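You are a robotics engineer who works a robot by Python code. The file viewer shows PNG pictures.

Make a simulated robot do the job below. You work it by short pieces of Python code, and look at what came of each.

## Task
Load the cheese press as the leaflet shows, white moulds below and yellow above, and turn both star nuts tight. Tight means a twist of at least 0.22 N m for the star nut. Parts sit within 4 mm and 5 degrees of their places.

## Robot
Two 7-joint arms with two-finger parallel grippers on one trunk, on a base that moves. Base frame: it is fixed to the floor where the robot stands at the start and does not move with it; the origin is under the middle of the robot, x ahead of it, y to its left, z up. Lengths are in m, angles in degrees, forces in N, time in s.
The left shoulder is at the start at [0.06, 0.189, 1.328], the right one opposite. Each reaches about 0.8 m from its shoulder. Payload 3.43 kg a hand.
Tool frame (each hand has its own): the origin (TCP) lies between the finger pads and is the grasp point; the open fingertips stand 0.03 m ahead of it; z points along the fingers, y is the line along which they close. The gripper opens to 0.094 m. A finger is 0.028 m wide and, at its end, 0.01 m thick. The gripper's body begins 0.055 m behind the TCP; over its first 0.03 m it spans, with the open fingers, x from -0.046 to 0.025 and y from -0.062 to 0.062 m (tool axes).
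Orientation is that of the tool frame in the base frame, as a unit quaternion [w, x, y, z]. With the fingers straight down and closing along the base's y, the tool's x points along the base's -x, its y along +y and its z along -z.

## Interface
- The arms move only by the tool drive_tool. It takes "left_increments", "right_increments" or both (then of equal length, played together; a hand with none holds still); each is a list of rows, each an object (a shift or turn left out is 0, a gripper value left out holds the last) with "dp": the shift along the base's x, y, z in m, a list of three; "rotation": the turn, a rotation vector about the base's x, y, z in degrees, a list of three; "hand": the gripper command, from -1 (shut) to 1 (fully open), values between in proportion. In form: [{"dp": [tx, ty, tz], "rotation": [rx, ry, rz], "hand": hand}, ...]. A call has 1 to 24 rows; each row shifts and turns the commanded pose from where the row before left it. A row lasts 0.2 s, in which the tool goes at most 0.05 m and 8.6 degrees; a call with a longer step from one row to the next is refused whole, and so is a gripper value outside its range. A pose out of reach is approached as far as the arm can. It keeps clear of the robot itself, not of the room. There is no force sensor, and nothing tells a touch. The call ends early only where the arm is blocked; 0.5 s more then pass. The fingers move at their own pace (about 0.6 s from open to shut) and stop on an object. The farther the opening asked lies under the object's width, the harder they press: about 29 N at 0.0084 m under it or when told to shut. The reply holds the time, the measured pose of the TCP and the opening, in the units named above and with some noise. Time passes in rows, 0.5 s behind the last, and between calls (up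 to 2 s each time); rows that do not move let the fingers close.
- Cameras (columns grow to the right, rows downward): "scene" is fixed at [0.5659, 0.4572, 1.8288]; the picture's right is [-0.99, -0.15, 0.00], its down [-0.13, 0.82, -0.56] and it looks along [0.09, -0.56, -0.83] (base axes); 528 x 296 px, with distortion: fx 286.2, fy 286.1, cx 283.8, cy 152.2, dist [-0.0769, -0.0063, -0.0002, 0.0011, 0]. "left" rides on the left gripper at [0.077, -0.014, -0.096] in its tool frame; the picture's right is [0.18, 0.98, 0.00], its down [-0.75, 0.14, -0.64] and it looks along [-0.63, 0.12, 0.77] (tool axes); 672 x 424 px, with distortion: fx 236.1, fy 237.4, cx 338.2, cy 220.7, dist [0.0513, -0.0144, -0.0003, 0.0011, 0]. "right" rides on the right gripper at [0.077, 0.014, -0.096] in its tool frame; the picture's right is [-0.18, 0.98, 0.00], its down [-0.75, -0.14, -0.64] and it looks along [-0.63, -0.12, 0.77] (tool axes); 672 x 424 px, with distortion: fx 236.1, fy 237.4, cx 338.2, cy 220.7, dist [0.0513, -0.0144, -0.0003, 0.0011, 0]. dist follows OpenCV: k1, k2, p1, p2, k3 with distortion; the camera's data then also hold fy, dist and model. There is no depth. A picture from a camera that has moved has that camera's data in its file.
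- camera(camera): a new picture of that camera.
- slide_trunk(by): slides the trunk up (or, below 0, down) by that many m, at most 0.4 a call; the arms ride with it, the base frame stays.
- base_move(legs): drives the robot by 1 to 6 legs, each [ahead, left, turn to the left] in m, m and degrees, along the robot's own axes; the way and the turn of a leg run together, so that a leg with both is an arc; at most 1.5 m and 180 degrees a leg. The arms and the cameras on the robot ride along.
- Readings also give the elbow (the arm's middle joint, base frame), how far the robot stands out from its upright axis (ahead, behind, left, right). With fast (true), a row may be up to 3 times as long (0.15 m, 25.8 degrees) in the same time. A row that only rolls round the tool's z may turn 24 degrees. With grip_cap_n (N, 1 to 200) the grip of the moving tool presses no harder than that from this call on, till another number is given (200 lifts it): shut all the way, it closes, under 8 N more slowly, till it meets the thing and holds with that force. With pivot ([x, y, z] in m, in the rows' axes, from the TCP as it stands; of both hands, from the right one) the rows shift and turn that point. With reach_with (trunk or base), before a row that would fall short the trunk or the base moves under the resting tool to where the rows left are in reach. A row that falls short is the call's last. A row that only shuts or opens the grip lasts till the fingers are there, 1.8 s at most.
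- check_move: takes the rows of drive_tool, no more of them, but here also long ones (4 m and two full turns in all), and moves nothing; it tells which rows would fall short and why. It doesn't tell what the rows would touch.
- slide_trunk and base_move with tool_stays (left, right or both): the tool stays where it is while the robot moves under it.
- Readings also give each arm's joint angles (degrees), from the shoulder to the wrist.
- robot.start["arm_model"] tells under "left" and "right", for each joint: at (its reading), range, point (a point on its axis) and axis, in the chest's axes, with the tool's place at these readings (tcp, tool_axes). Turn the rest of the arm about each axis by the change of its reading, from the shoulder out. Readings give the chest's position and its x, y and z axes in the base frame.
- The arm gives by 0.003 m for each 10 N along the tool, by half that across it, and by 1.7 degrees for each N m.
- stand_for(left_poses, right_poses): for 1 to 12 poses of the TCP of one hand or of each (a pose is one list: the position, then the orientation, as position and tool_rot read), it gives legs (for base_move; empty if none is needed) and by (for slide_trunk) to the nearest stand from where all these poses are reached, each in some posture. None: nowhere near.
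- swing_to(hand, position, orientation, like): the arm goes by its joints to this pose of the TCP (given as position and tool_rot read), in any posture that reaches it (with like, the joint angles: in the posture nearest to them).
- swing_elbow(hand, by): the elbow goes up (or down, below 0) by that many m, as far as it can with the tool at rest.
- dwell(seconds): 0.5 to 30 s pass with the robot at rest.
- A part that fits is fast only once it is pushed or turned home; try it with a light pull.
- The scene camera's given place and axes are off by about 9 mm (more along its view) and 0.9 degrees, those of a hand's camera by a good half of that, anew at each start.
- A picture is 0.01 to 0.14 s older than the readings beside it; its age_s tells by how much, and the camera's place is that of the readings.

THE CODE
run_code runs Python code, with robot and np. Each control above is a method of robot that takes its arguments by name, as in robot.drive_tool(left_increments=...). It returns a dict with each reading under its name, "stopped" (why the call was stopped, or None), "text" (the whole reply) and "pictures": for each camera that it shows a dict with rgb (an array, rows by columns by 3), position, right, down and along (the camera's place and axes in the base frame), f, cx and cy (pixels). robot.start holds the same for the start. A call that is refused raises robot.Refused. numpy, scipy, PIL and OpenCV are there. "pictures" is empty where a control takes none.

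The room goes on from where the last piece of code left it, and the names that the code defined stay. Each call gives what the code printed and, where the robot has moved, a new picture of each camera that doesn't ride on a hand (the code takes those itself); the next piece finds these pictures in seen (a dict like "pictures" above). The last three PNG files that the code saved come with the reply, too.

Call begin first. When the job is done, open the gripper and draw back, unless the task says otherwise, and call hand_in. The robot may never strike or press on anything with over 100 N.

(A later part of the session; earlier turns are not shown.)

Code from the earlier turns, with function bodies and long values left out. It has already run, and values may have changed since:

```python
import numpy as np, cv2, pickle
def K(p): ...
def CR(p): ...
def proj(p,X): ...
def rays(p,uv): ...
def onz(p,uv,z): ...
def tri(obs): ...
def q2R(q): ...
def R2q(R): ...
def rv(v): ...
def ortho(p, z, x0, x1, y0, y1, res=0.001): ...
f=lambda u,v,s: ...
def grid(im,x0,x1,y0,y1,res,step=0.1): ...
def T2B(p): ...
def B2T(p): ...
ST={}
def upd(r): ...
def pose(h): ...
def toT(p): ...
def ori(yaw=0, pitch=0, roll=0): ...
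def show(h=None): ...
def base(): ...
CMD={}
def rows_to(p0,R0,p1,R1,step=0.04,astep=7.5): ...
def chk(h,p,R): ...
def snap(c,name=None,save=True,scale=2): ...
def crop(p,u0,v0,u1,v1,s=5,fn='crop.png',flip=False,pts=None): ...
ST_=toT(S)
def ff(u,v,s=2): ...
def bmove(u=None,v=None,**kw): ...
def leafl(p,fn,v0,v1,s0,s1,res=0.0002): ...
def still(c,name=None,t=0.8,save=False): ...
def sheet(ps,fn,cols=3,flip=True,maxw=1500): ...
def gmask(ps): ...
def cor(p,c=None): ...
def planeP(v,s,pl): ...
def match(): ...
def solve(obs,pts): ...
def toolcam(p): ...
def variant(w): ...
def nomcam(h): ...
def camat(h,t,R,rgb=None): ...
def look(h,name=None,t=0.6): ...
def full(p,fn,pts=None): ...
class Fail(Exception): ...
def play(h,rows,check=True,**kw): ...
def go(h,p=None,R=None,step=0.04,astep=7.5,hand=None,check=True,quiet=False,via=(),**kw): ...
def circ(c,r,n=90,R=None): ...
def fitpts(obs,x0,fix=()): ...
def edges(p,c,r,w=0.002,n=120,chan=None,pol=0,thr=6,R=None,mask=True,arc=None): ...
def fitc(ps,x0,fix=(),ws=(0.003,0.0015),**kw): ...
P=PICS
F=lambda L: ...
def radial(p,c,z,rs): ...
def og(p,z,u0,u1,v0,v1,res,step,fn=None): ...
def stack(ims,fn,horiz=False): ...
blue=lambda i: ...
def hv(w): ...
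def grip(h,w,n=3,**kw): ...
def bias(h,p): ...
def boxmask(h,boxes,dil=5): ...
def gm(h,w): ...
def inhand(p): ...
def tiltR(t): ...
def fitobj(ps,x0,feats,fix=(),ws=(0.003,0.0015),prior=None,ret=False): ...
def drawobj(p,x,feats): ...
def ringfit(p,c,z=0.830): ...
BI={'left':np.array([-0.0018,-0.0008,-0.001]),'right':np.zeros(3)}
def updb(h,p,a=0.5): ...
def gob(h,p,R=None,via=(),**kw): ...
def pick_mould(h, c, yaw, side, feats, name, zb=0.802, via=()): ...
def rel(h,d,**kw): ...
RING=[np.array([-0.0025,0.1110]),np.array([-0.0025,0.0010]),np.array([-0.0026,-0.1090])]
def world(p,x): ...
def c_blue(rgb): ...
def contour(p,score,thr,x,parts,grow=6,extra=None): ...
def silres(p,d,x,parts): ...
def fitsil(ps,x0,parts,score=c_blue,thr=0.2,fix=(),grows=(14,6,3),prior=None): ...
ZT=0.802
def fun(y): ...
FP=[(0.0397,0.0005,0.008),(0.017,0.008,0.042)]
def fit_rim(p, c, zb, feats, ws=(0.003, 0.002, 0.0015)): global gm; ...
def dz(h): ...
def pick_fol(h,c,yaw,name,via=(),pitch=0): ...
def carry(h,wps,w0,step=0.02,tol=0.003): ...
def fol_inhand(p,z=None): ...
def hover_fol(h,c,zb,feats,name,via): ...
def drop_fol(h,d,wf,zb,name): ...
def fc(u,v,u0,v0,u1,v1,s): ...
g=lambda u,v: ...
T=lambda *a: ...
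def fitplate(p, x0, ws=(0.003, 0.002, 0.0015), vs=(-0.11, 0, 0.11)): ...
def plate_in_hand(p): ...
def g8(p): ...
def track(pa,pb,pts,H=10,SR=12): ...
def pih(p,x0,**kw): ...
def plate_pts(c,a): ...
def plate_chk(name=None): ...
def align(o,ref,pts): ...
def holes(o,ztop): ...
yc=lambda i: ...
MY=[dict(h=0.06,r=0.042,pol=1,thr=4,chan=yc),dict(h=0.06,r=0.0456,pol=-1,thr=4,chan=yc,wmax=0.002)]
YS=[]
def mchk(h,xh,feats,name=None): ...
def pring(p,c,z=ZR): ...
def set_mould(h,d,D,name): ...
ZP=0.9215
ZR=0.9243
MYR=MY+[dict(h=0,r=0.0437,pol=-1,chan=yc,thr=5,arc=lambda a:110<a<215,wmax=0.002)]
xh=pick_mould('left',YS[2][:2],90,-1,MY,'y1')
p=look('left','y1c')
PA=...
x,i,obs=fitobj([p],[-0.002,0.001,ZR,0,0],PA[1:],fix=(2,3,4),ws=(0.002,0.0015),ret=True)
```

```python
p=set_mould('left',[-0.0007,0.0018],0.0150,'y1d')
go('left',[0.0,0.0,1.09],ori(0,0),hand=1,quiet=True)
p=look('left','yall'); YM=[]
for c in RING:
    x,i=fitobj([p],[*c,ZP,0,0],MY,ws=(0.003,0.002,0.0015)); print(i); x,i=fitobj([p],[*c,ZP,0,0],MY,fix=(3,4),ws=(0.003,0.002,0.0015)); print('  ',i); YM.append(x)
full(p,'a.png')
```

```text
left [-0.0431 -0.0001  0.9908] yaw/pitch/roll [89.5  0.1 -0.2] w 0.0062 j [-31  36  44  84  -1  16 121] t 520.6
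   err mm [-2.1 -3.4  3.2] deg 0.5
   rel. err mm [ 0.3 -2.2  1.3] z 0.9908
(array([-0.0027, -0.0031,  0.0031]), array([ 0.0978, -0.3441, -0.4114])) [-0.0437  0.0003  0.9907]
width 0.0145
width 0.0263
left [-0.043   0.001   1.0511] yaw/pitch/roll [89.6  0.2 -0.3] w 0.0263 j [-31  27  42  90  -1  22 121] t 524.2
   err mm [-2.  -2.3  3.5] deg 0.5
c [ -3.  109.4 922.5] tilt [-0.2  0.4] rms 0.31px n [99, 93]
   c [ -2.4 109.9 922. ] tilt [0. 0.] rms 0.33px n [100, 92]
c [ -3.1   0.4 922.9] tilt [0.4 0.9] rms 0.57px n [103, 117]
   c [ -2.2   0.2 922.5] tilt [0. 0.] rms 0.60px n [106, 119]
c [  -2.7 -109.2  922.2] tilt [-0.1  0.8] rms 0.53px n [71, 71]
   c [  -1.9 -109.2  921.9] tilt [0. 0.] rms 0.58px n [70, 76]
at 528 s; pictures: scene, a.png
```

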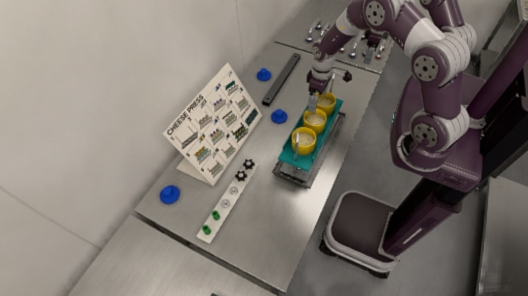

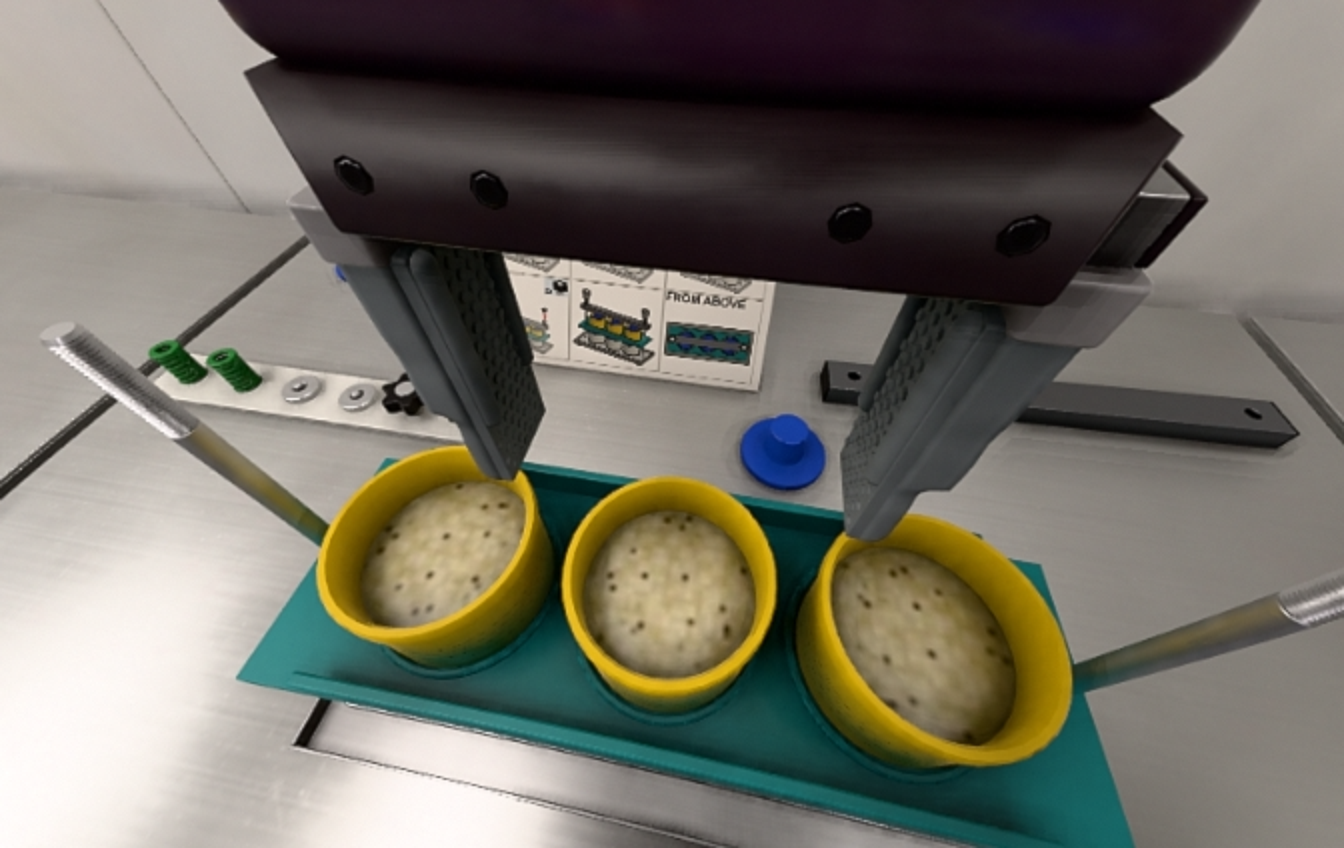

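```python
go('left',[-0.08,0.42,1.15],ori(0,0),via=[([0,0,1.15],None)],quiet=True)
sc=snap('scene',save=False)
print(onz(ST_,[f(1470,530,3),f(1430,880,3),f(1580,570,3)],0.8))
def ogs(p,z,fn):
    return og(p,z,-1.5,0.6,-1.2,1.2,0.002,0.2,fn)
ogs(sc,0.8,'a.png'); ogs(sc,0.22,'b.png'); print(ST['stands out'],base())
```

```text
[[-0.7531 -0.1794  0.8   ]
 [-0.7504  0.3303  0.8   ]
 [-0.9158 -0.1833  0.8   ]]
[0.396, 0.252, 0.48, 0.48] [-0.419  -0.0036  0.4   ]
at 531 s; pictures: scene, a.png, b.png
```

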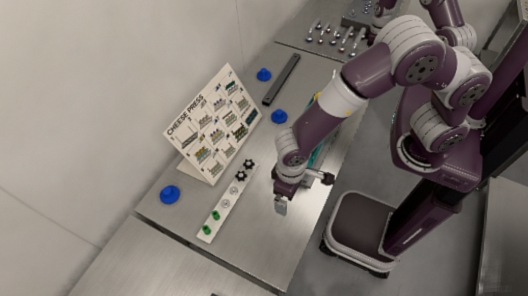

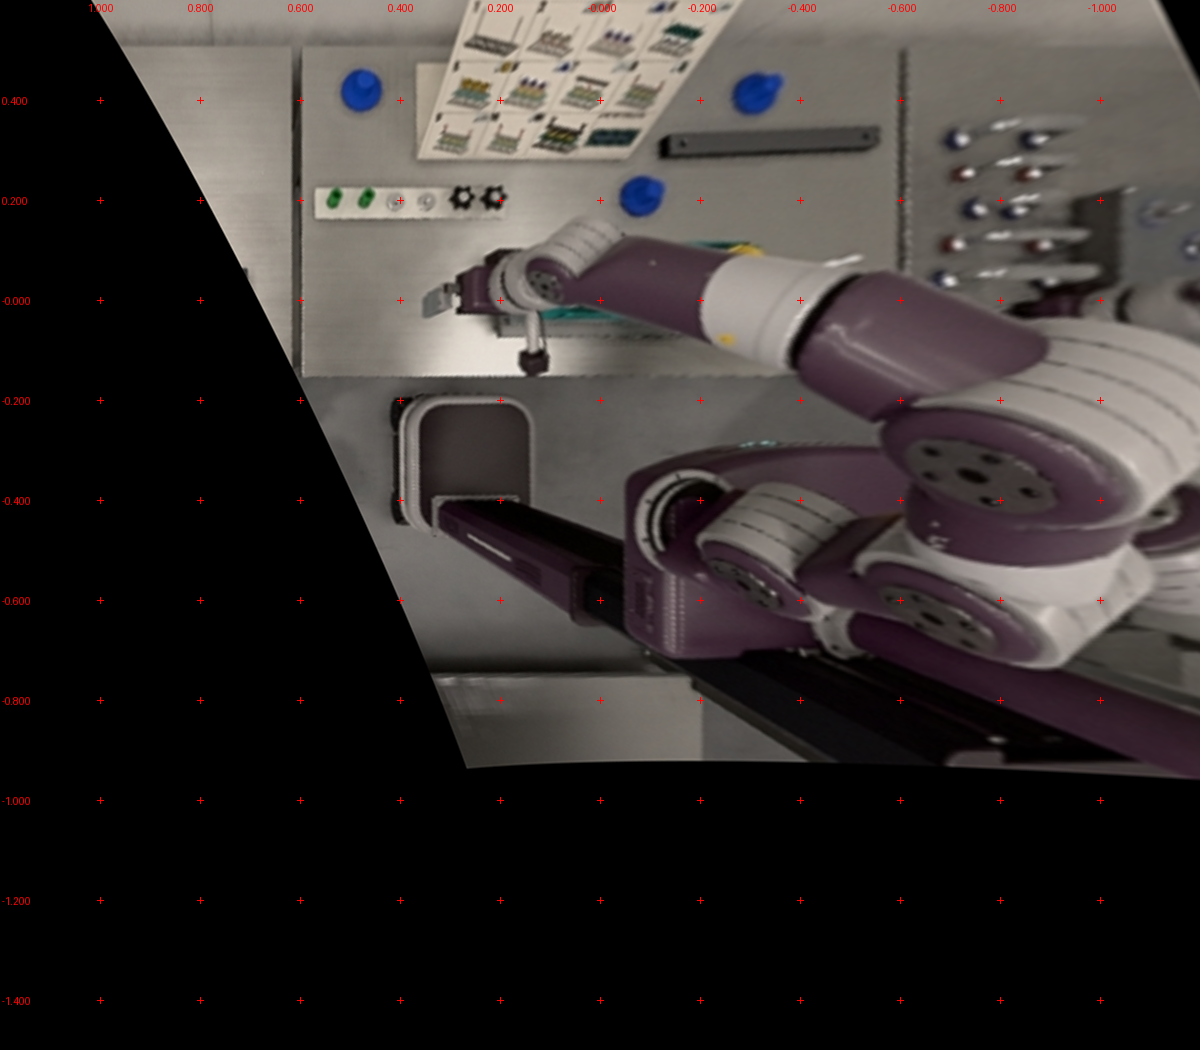

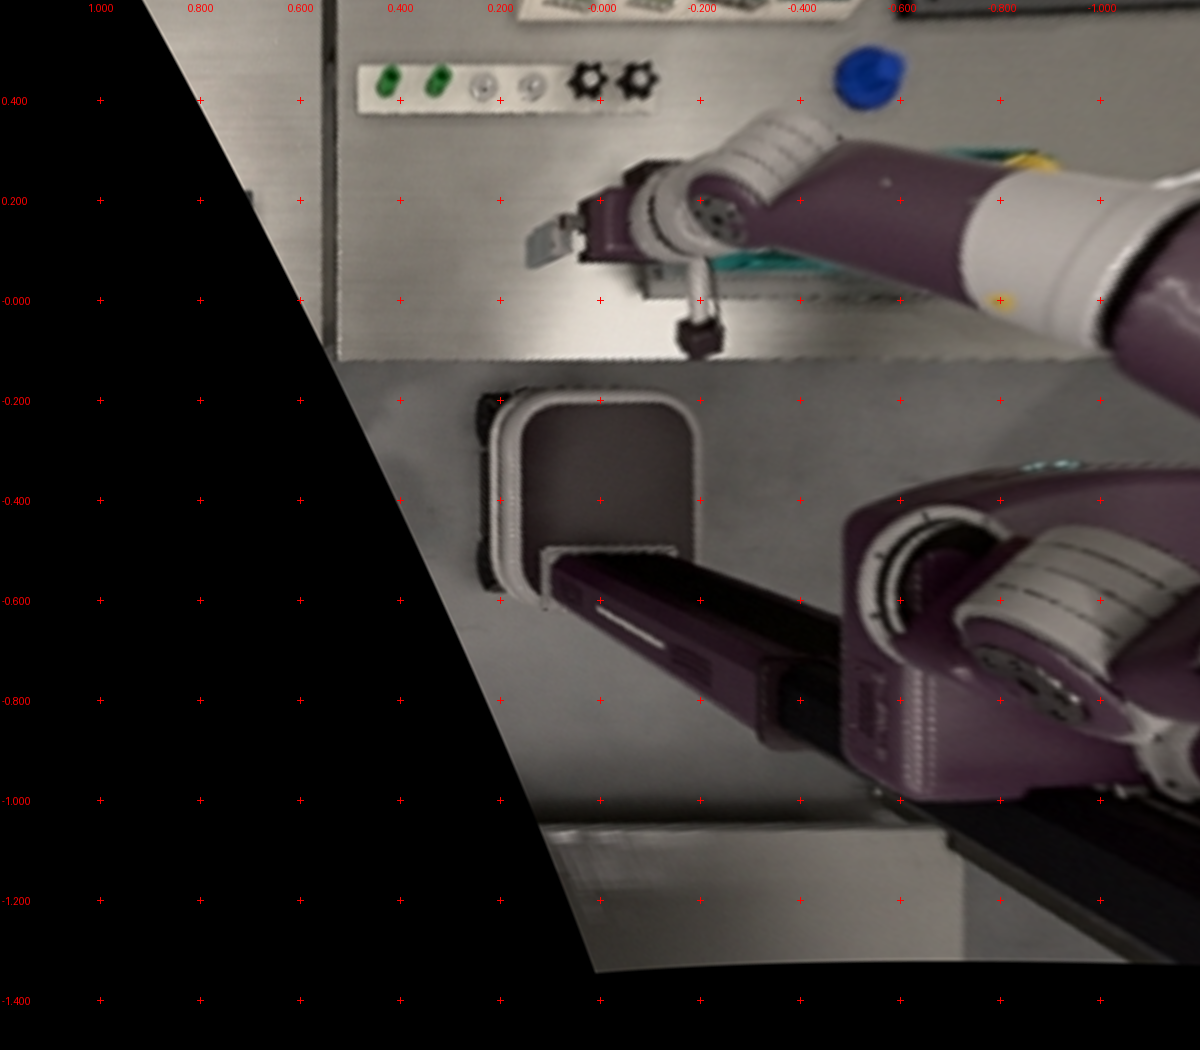

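```python
go('left',[-0.10,0.22,1.22],ori(0,0),via=[([-0.09,0.40,1.22],None)],quiet=True)
go('right',[-0.10,-0.30,1.22],ori(-30,0),via=[([-0.10,-0.42,1.22],None)],quiet=True)
show()
bmove(-0.52,-0.38)
r=upd(robot.base_move(legs=[[0,0,float(90-base()[2])]])); CMD.clear(); print(base(),r['stopped'],ST['stands out']); show()
```

```text
left [-0.1019  0.2179  1.2215] yaw/pitch/roll [-0.3  0.  -0.1] w 0.0942 j [  6  -8  31 121   0  36  -7] t 536.5
right [-0.0994 -0.2979  1.2187] yaw/pitch/roll [-29.8   0.2  -0.3] w 0.0937 j [ 23  20 -14 142  -1  32   8] t 536.5
base [-0.5213 -0.3777  0.9   ]
[-0.5234 -0.38   90.1   ] None [0.37, 0.256, 0.28, 0.359]
left [-0.7371 -0.0622  1.2194] yaw/pitch/roll [89.   0.  -0.2] w 0.0942 j [  6  -8  31 121   0  36  -7] t 543.1
right [-0.2212 -0.0647  1.2184] yaw/pitch/roll [59.5  0.1 -0.3] w 0.0937 j [ 23  20 -14 142   0  32   8] t 543.1
at 543 s; pictures: scene
```

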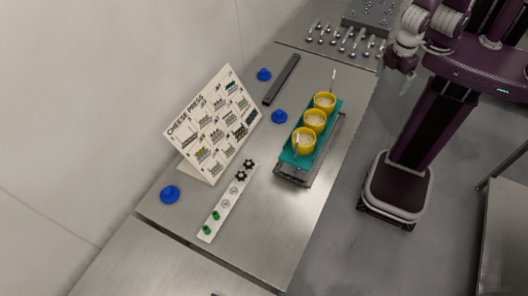

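```python
bmove(-0.385,-0.38); print(ST['stopped'],ST['stands out'],ST['chest position'])
go('right',[0.12,-0.32,1.15],ori(0,0),via=[([0.05,-0.2,1.2],ori(25,0))])
for q,o in[([0.194,-0.076,0.845],(-90,0)),([0.2965,-0.324,0.835],(90,0)),([0.39,-0.303,0.846],(0,15)),([0.387,-0.303,0.846],(0,25)),([0.0,-0.109,1.0],(-90,0)),([0.0,0.0,1.0],(0,0))]: print(q,o,chk('right',q,ori(*o))[:330])
```

```text
base [-0.3862 -0.379  89.7   ]
None [0.37, 0.256, 0.277, 0.361] [0.0754, -0.5446, 1.3318]
right [ 0.1172 -0.3177  1.1504] yaw/pitch/roll [ 0.1 -0.2 -0. ] w 0.0937 j [ 89  32  -9 134   0  22   1] t 548.7
   err mm [-2.8  2.3  0.4] deg 0.2
[0.194, -0.076, 0.845] (-90, 0) every row is in reach
[0.2965, -0.324, 0.835] (90, 0) every row is in reach
[0.39, -0.303, 0.846] (0, 15) right hand would fall short: row 1 (row 1: the arm is stretched; short by 0.007 m and 0.0 degrees; the last pose is in reach with the trunk moved by -0.15 m; with reach_with the robot looks for a place from which the rows are in reach)
[0.387, -0.303, 0.846] (0, 25) every row is in reach
[0.0, -0.109, 1.0] (-90, 0) every row is in reach
[0.0, 0.0, 1.0] (0, 0) every row is in reach
at 549 s; pictures: scene
```

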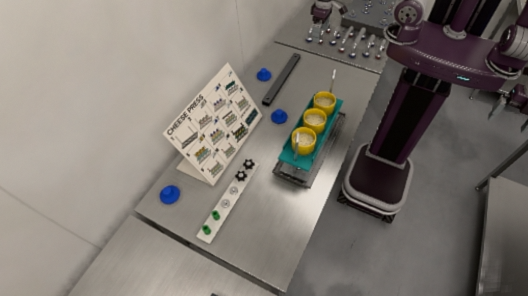

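```python
xh=pick_fol('right',[0.1936,-0.0759],-90,'fA',via=[([0.18,-0.2,1.05],ori(-90,0)),([0.19,-0.08,0.98],None)])
MYI=[dict(h=0.06,r=0.042,pol=1,thr=4,chan=yc),dict(h=0.06,r=0.0456,pol=-1,thr=4,chan=yc,wmax=0.002)]
carry('right',[([0.19,-0.08,0.90],None),([0.17,-0.09,0.97],None),([0.15,-0.10,1.06],None)],0.033,step=0.015)
d,wf=hover_fol('right',[-0.002,-0.109],ZP,MYI,'fAc',via=[([-0.002,-0.105,1.06],None)])
```

```text
right [ 0.1908 -0.0776  0.8945] yaw/pitch/roll [-90.    0.   -0.3] w 0.0749 j [ 57  84  -4  77   0  23 122] t 553.7
   err mm [-3.5  0.4  2.3] deg 0.3
seen c [194.5 -75.3 802. ] tilt [0. 0.] rms 0.40px n [287]
width 0.0416
width 0.0332
in hand c [  1.    0.2 -44.5] tilt [0.4 0.3] rms 0.64px n [175] 0.0332
in hand c [  1.    0.2 -44.5] tilt [0.4 0.2] rms 0.62px n [173] 0.0332
carried, width 0.0332
right [-0.0016 -0.1039  1.0612] yaw/pitch/roll [-90.    0.3  -0. ] w 0.0332 j [ 41  38  10 128   0   4 138] t 567.2
   err mm [-1.6  2.7  2.8] deg 0.3
right [-0.0016 -0.1084  1.0479] yaw/pitch/roll [-90.    0.2  -0.1] w 0.0332 j [ 42  40  11 128   0   2 137] t 567.8
   err mm [-1.6  2.2  3. ] deg 0.2
carried, width 0.0332
follower c [  1.4  -0.4 -44.7] tilt [0. 0.] rms 0.56px n [244] [-0.0015 -0.1106  1.0036]
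mould c [  -0.2 -108.4  921.5] tilt [0. 0.] rms 0.76px n [48, 60]
shift mm [1.3854 2.1834]
at 568 s; pictures: scene, a.png
```

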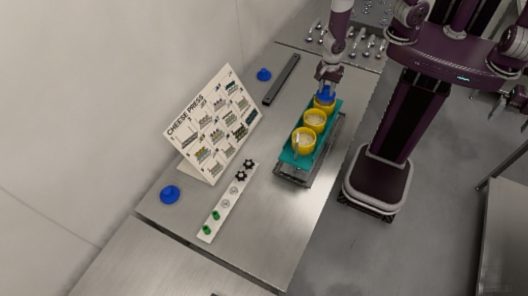

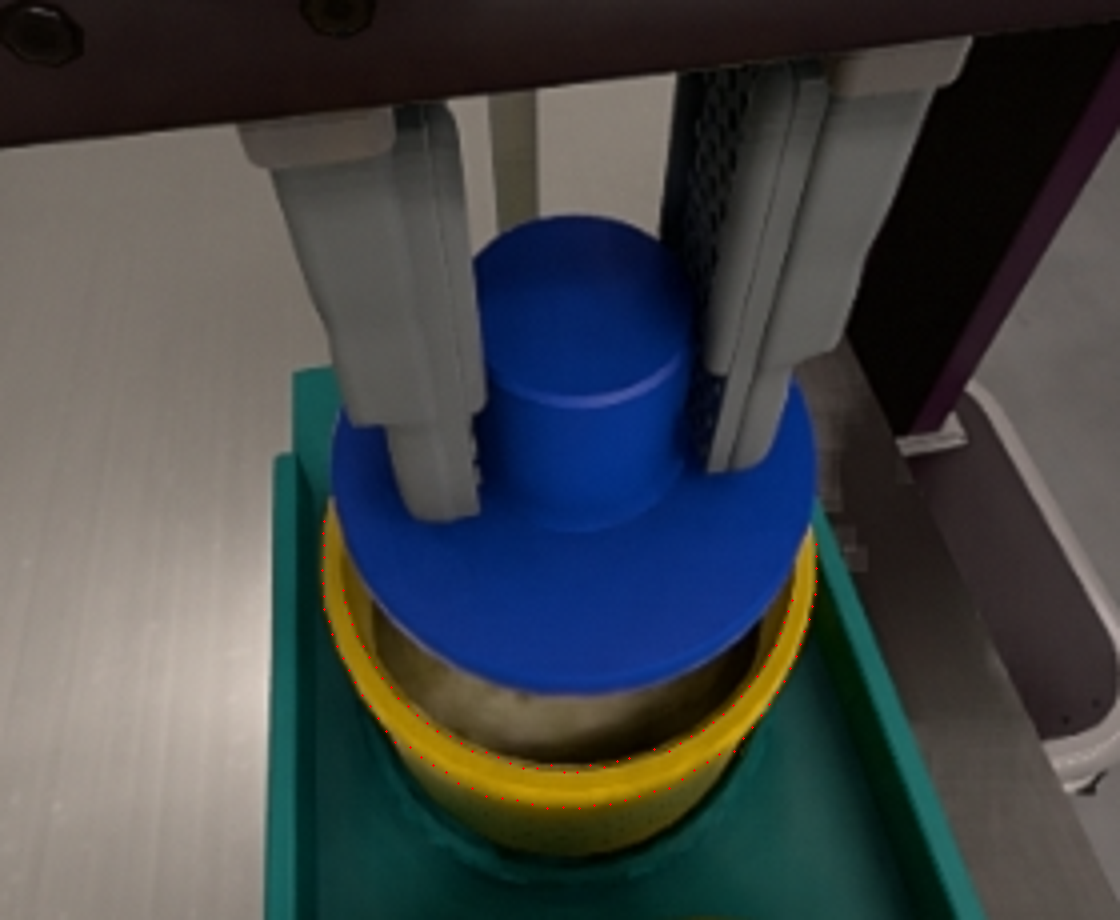

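```python
drop_fol('right',np.array([0.0012,0.0017]),wf,ZP+0.001,'fAd')
go('right',[0.2,-0.30,1.0],ori(0,10),via=[([0.13,-0.10,1.08],None),([0.16,-0.22,1.06],ori(-40,0))],hand=hv(0.075),quiet=True)
r=upd(robot.slide_trunk(by=-0.08)); CMD.clear(); show(); print(ST['chest position'])
print(chk('right',[0.389,-0.303,0.846],ori(0,20)))
```

```text
right [-0.0002 -0.1061  1.0483] yaw/pitch/roll [-90.    0.2  -0.1] w 0.0332 j [ 42  40  11 127   0   2 138] t 568.9
   err mm [-1.4  2.8  3.4] deg 0.2
   rel. err mm [-0.7  0.3 -1.4] z 1.0182
right [-0.0013 -0.1085  1.0005] yaw/pitch/roll [-90.    0.1  -0.1] w 0.0332 j [ 42  49  13 123  -1  -4 138] t 571.2
   err mm [-2.5  0.4  3.2] deg 0.1
   rel. err mm [-1.1 -1.2  0.6] z 1.0005
width 0.0418
right [-0.002  -0.1076  1.0752] yaw/pitch/roll [-90.    0.1  -0.1] w 0.0418 j [ 42  35   9 130   0   5 138] t 573.6
   err mm [-3.2  1.3  2.9] deg 0.1
left [-0.5992 -0.061   1.1417] yaw/pitch/roll [88.8  0.1 -0.1] w 0.0942 j [  6  -7  28 123   0  36  -7] t 579.6
right [ 0.1991 -0.2986  0.9217] yaw/pitch/roll [-0.1  9.9 -0.4] w 0.0751 j [ 86  44  27  98 -44   1  48] t 579.6
[0.0745, -0.5466, 1.2501]
every row is in reach
at 580 s; pictures: scene, b.png
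```

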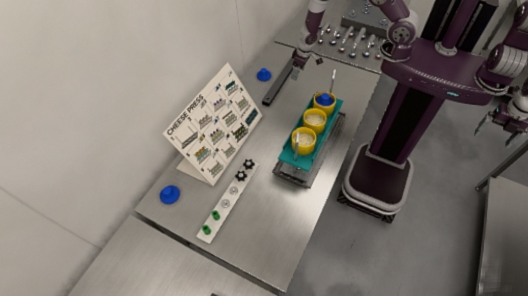

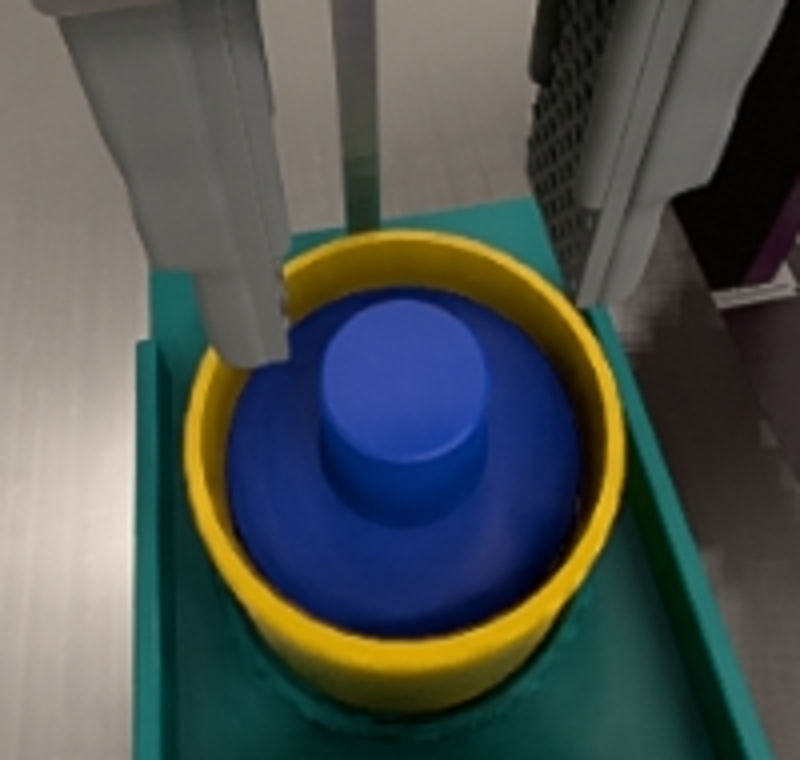

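```python
def pick_far(h,c,yaw,pitch,name,via=()):
    R=ori(yaw,pitch); c=np.array([c[0],c[1],ZT]); fw=rv([0,0,yaw])[:,0]
    gob(h,c-0.015*fw+[0,0,0.09],R,via=via,hand=hv(0.07),quiet=True)
    p=look(h,name+'a'); updb(h,p,0.8); x,i=fitsil([p],[*c,0,0],FP,fix=(2,3,4),grows=(14,8,5,3)); print('seen',i)
    assert np.linalg.norm(x[:2]-c[:2])<0.012
    t=np.r_[x[:2],ZT]-0.004*fw+(CMD[h][0]-p['tcp'])*np.array([1,1,0])
    go(h,t+[0,0,0.047-BI[h][2]],step=0.012,quiet=True); dz(h)
    grip(h,0.042,1); w=grip(h,0,3)
    assert 0.028<w<0.037
    rel(h,[0,0,0.02],step=0.005,quiet=True)
    p=look(h,name+'b'); x,i=fitsil([p],[*x[:2],ZT+0.02,0,0],FP,grows=(8,5,3),prior=[1,1,.002,.03,.03]); print('held',i,p['w'],p['tcp'])
    full(p,'a.png'); return x
BI['right']=np.zeros(3)
x=pick_far('right',[0.3954,-0.3025],0,18,'fB')
```

```text
seen c [ 396.2 -303.3  802. ] tilt [0. 0.] rms 0.31px n [292]
   rel. err mm [-0.2 -2.1 -0.6] z 0.8484
width 0.0418
width 0.0329
held c [ 398.6 -302.7  820.5] tilt [0.2 0.3] rms 0.57px n [194] 0.0329 [ 0.3943 -0.3028  0.8674]
at 588 s; pictures: scene, a.png
```

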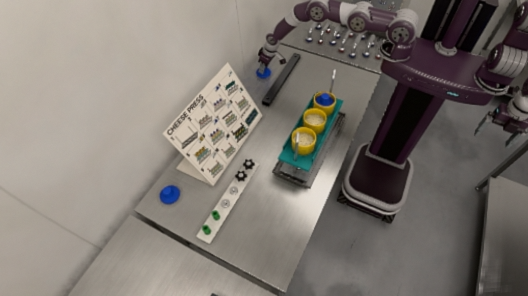

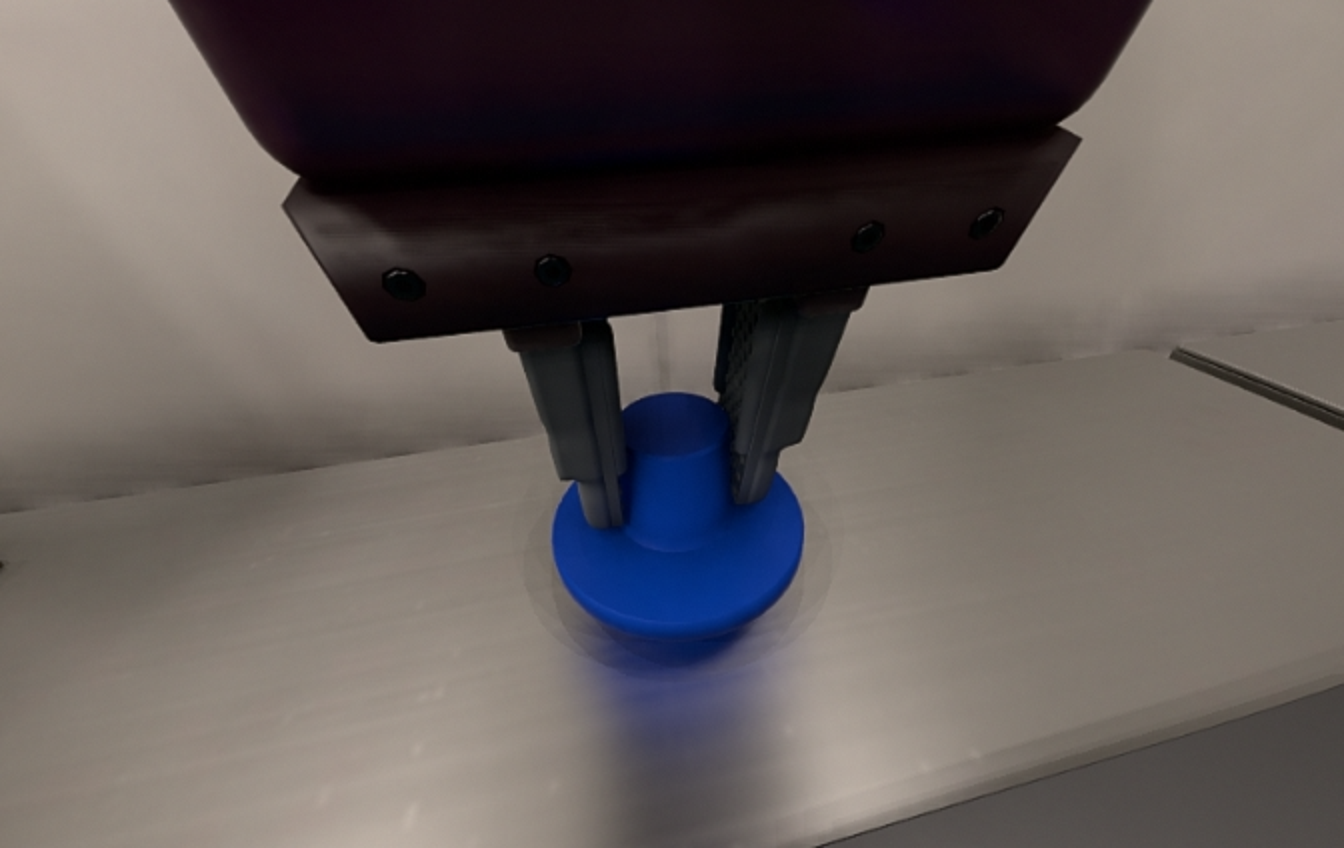

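```python
carry('right',[([0.385,-0.305,0.895],None),([0.19,-0.33,0.895],None),([0.19,-0.33,0.862],None)],0.033,step=0.015)
p=look('right','fBc'); updb('right',p,0.7); gob('right',[0.19,-0.33,0.8485],step=0.004,quiet=True); dz('right')
grip('right',0.07,3); rel('right',[-0.01,0,0.05],step=0.015,quiet=True)
r=upd(robot.slide_trunk(by=0.08)); CMD.clear(); BI['right']=np.zeros(3)
xh=pick_fol('right',[0.1945,-0.33],0,'fB2')
carry('right',[([0.19,-0.30,0.89],None),([0.19,-0.15,0.93],None),([0.17,-0.08,1.06],None),([0.15,0.0,1.065],None)],0.033,step=0.015)
```

```text
carried, width 0.0329
   rel. err mm [ 0.4  0.7 -0.9] z 0.8476
width 0.0698
seen c [ 194.9 -329.8  802. ] tilt [0. 0.] rms 0.27px n [284]
width 0.0419
width 0.0329
in hand c [  0.2   0.3 -43.8] tilt [ 0.3 -1. ] rms 0.44px n [246] 0.0329
in hand c [  0.3   0.3 -43.6] tilt [ 0.2 -1.4] rms 0.49px n [247] 0.0329
right [ 0.19   -0.3008  0.8931] yaw/pitch/roll [-0.   0.2 -0.3] w 0.0329 j [86 78  0 96 -2  6  6] t 608.0
   err mm [ 0.1 -1.1  4. ] deg 0.4
carried, width 0.0329
at 615 s; pictures: scene, a.png
```

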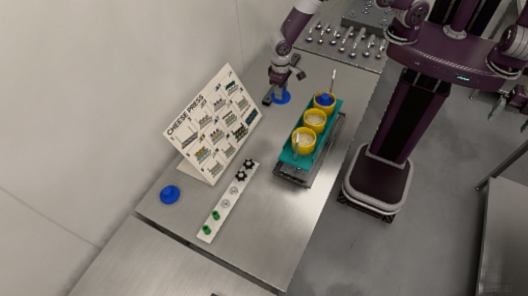

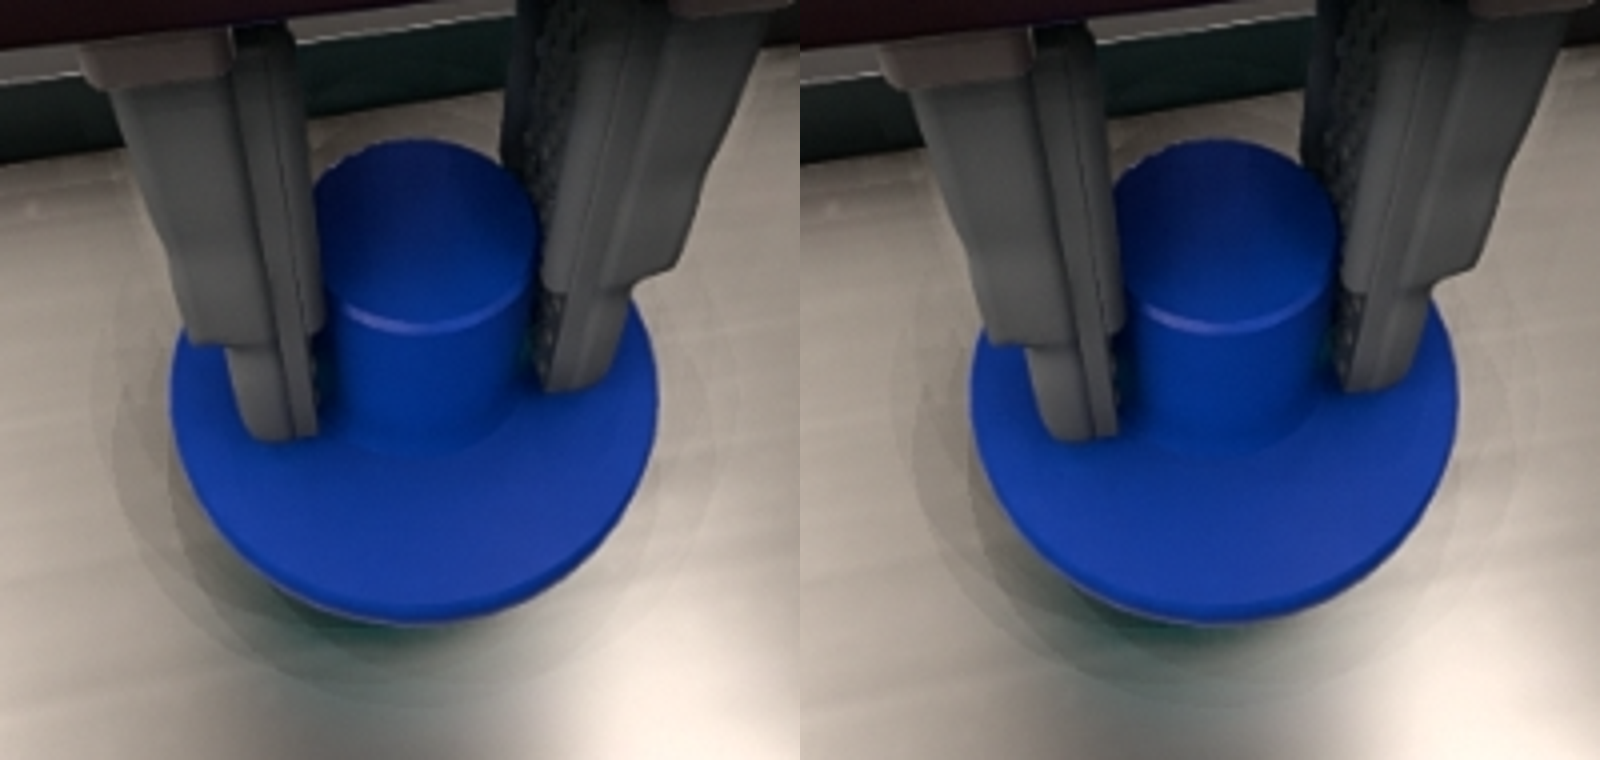

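```python
d,wf=hover_fol('right',[-0.0015,0.001],ZP+0.0005,MYI,'fBd',via=[([-0.002,0.001,1.062],None)])
```

```text
carried, width 0.0329
follower c [  0.3  -0.  -44.7] tilt [0. 0.] rms 0.70px n [250] [-0.0004  0.0012  1.0017]
mould c [ -0.6   1.5 922. ] tilt [0. 0.] rms 0.78px n [45, 59]
shift mm [-0.2236  0.2483]
at 619 s; pictures: scene, a.png
```

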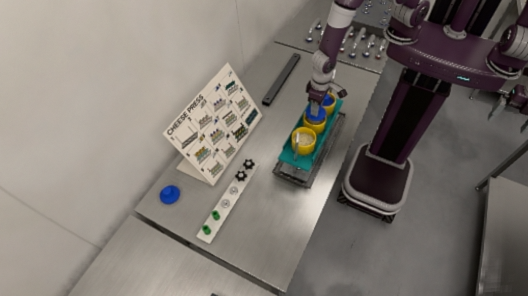

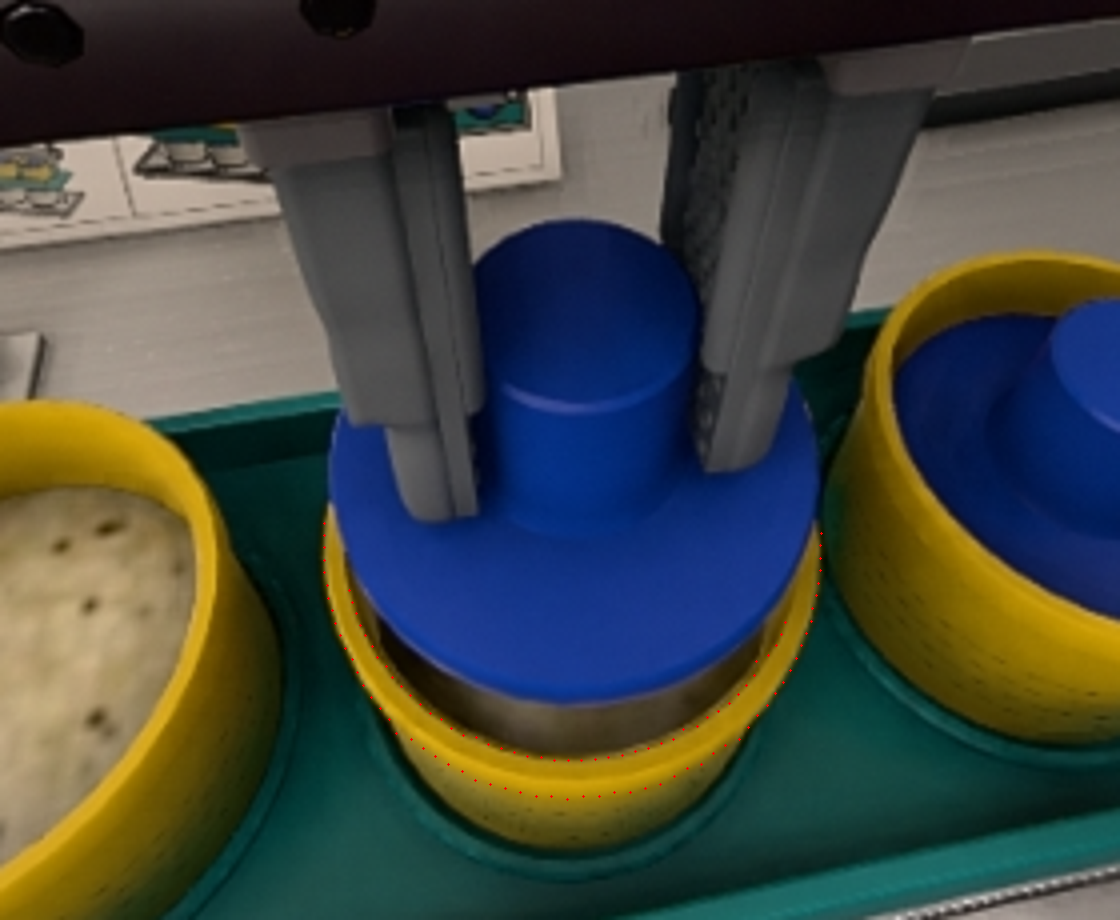

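```python
drop_fol('right',np.array([0.0002,0.0002]),wf,ZP+0.001,'fBe')
go('right',[0.26,-0.32,0.95],ori(0,0),via=[([0.17,-0.02,1.08],None),([0.2,-0.2,1.05],None)],hand=1,quiet=True)
p=look('right','br1'); updb('right',p,0.7); full(p,'a.png')
go('right',[0.29,-0.23,0.90],ori(90,0),quiet=True); p=look('right','br2')
go('right',[0.30,-0.42,0.90],ori(-90,0),via=[([0.28,-0.32,0.93],ori(0,0))],quiet=True); p=look('right','br3')
stack([crop(P[n],220,30,480,290,3,None,flip=True) for n in('br2','br3')],'c.png',True)
```

```text
rel. err mm [-1.7  0.   1.5] z 1.0201
   rel. err mm [-2.   0.4 -0.3] z 1.0006
width 0.0422
at 639 s; pictures: scene, b.png, a.png, c.png
```

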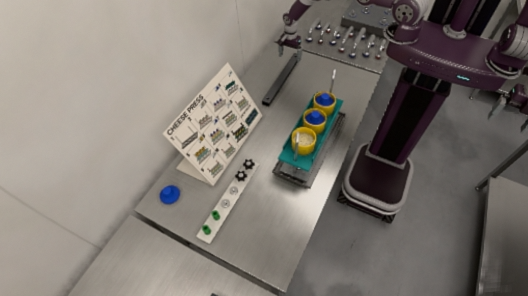

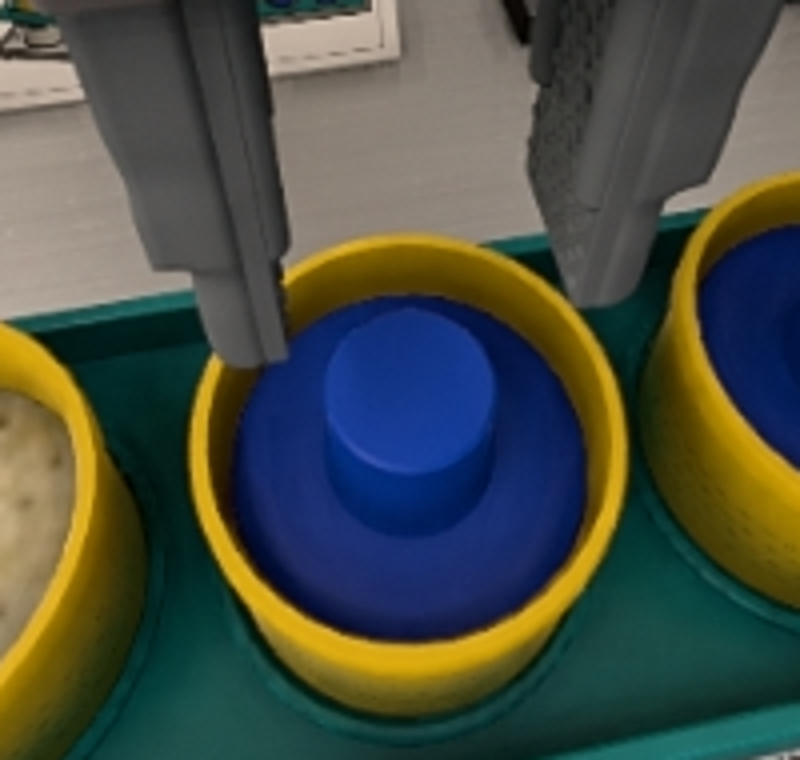

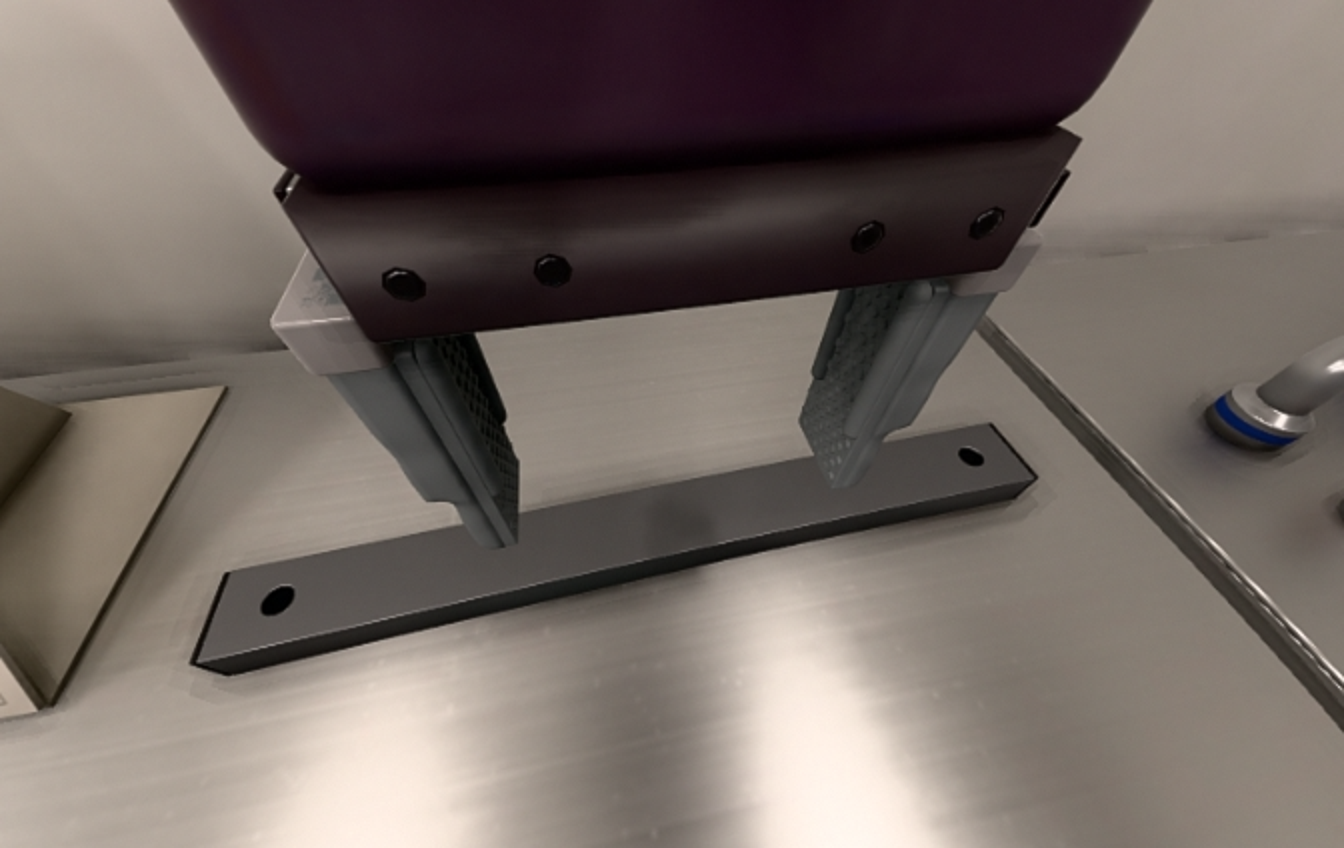

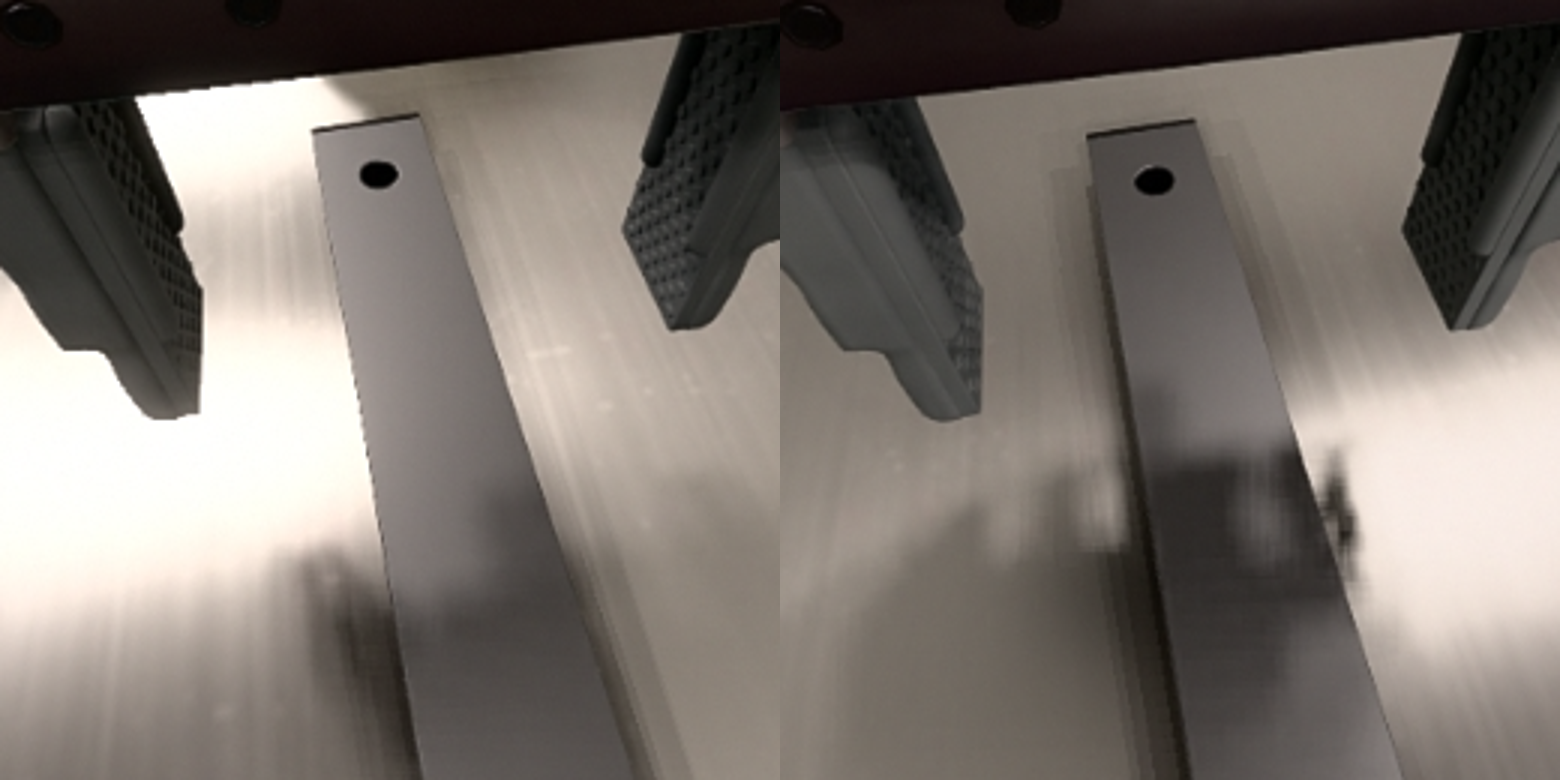

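```python
g=lambda u,v: fc(u,v,220,30,480,290,3)
hL=tri([(P['br1'],ff(277,600)),(P['br2'],g(378,174))]); hR=tri([(P['br1'],ff(970,456)),(P['br3'],g(1153-780,180))]); print(hL,hR,np.linalg.norm(hL[0]-hR[0]))
print(tri([(P['br1'],ff(191,662)),(P['br2'],g(312,129))]),tri([(P['br1'],ff(224,573)),(P['br2'],g(419,113))]))
print(tri([(P['br1'],ff(1038,479)),(P['br3'],g(1196-780,120))]),tri([(P['br1'],ff(993,423)),(P['br3'],g(1086-780,135))]))
print('bottom corner',onz(P['br1'],ff(226,675),ZT))
for ps,c in(([P['br1'],P['br2']],hL[0]),([P['br1'],P['br3']],hR[0])): print(fitc(ps,[*c,0.0065],pol=1,ws=(0.002,0.0015),n=40,mask=False))
```

```text
(array([ 0.291 , -0.1425,  0.822 ]), [array([-0.6, -0.3]), array([-0.1,  0.5])]) (array([ 0.3047, -0.5055,  0.8219]), [array([-0.6,  0.3]), array([-0.1, -0.6])]) 0.3633147913916003
(array([ 0.2707, -0.1167,  0.8224]), [array([-0.5, -0.2]), array([-0.1,  0.4])]) (array([ 0.3109, -0.1121,  0.8192]), [array([-0.3, -0.2]), array([-0.1,  0.2])])
(array([ 0.2847, -0.5335,  0.8209]), [array([-0.4,  0.2]), array([-0.1, -0.3])]) (array([ 0.3253, -0.5349,  0.8194]), [array([-0.,  0.]), array([-0., -0.])])
bottom corner [ 0.2699 -0.1171  0.802 ]
(array([ 0.2912, -0.1422,  0.8214,  0.0066]), np.float64(0.47), [40, 40])
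(array([ 0.3042, -0.5055,  0.8218,  0.0065]), np.float64(0.49), [35, 40])
at 639 s; pictures: none, as the robot has not moved
```

```python
gob('right',[0.2978,-0.324,0.875],ori(92.1,0),via=[([0.28,-0.32,0.93],ori(0,0))],hand=hv(0.07),quiet=True)
p=look('right','br4'); updb('right',p,0.7); print(p['tcp'],bias('right',p))
og(p,0.823,0.26,0.34,-0.43,-0.2,0.0002,0.01,'a.png')
```

```text
[ 0.297  -0.3259  0.8737] (array([ 0.0007, -0.0009, -0.0004]), array([ 0.6339, -0.0891, -0.3309]))
at 645 s; pictures: scene, a.png
```

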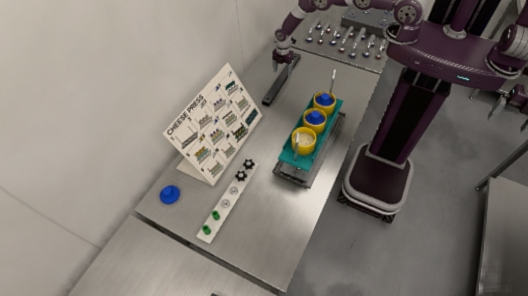

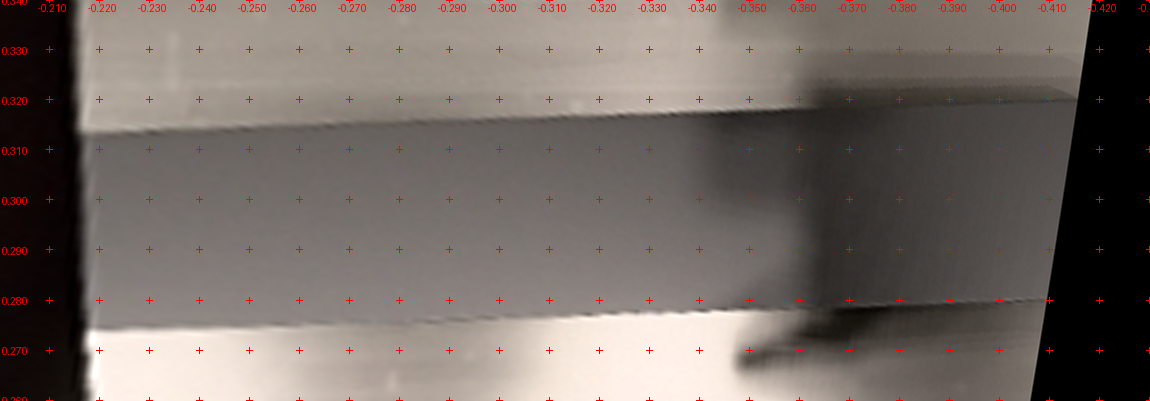

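```python
rel('right',[0.0002,0.0015,-0.0378],step=0.012,quiet=True); dz('right')
grip('right',0.048,1); w=grip('right',0,3)
p0=look('right','br5')
rel('right',[0,0,0.018],step=0.004,quiet=True); dz('right')
p1=look('right','br6'); print(bias('right',p0),bias('right',p1),p1['w'])
stack([crop(q,240,0,460,290,3,None,flip=True) for q in(p0,p1)],'a.png',True)
```

```text
rel. err mm [-0.7 -1.3 -0.2] z 0.8361
width 0.0476
width 0.0396
   rel. err mm [-0.8 -1.9  0.5] z 0.8548
(array([-0.0001, -0.0016, -0.0177]), array([ 0.0281,  0.1307, -0.2474])) (array([ 0.0003, -0.0014, -0.0006]), array([ 0.1435,  0.304 , -0.2514])) 0.0396
at 651 s; pictures: scene, a.png
```

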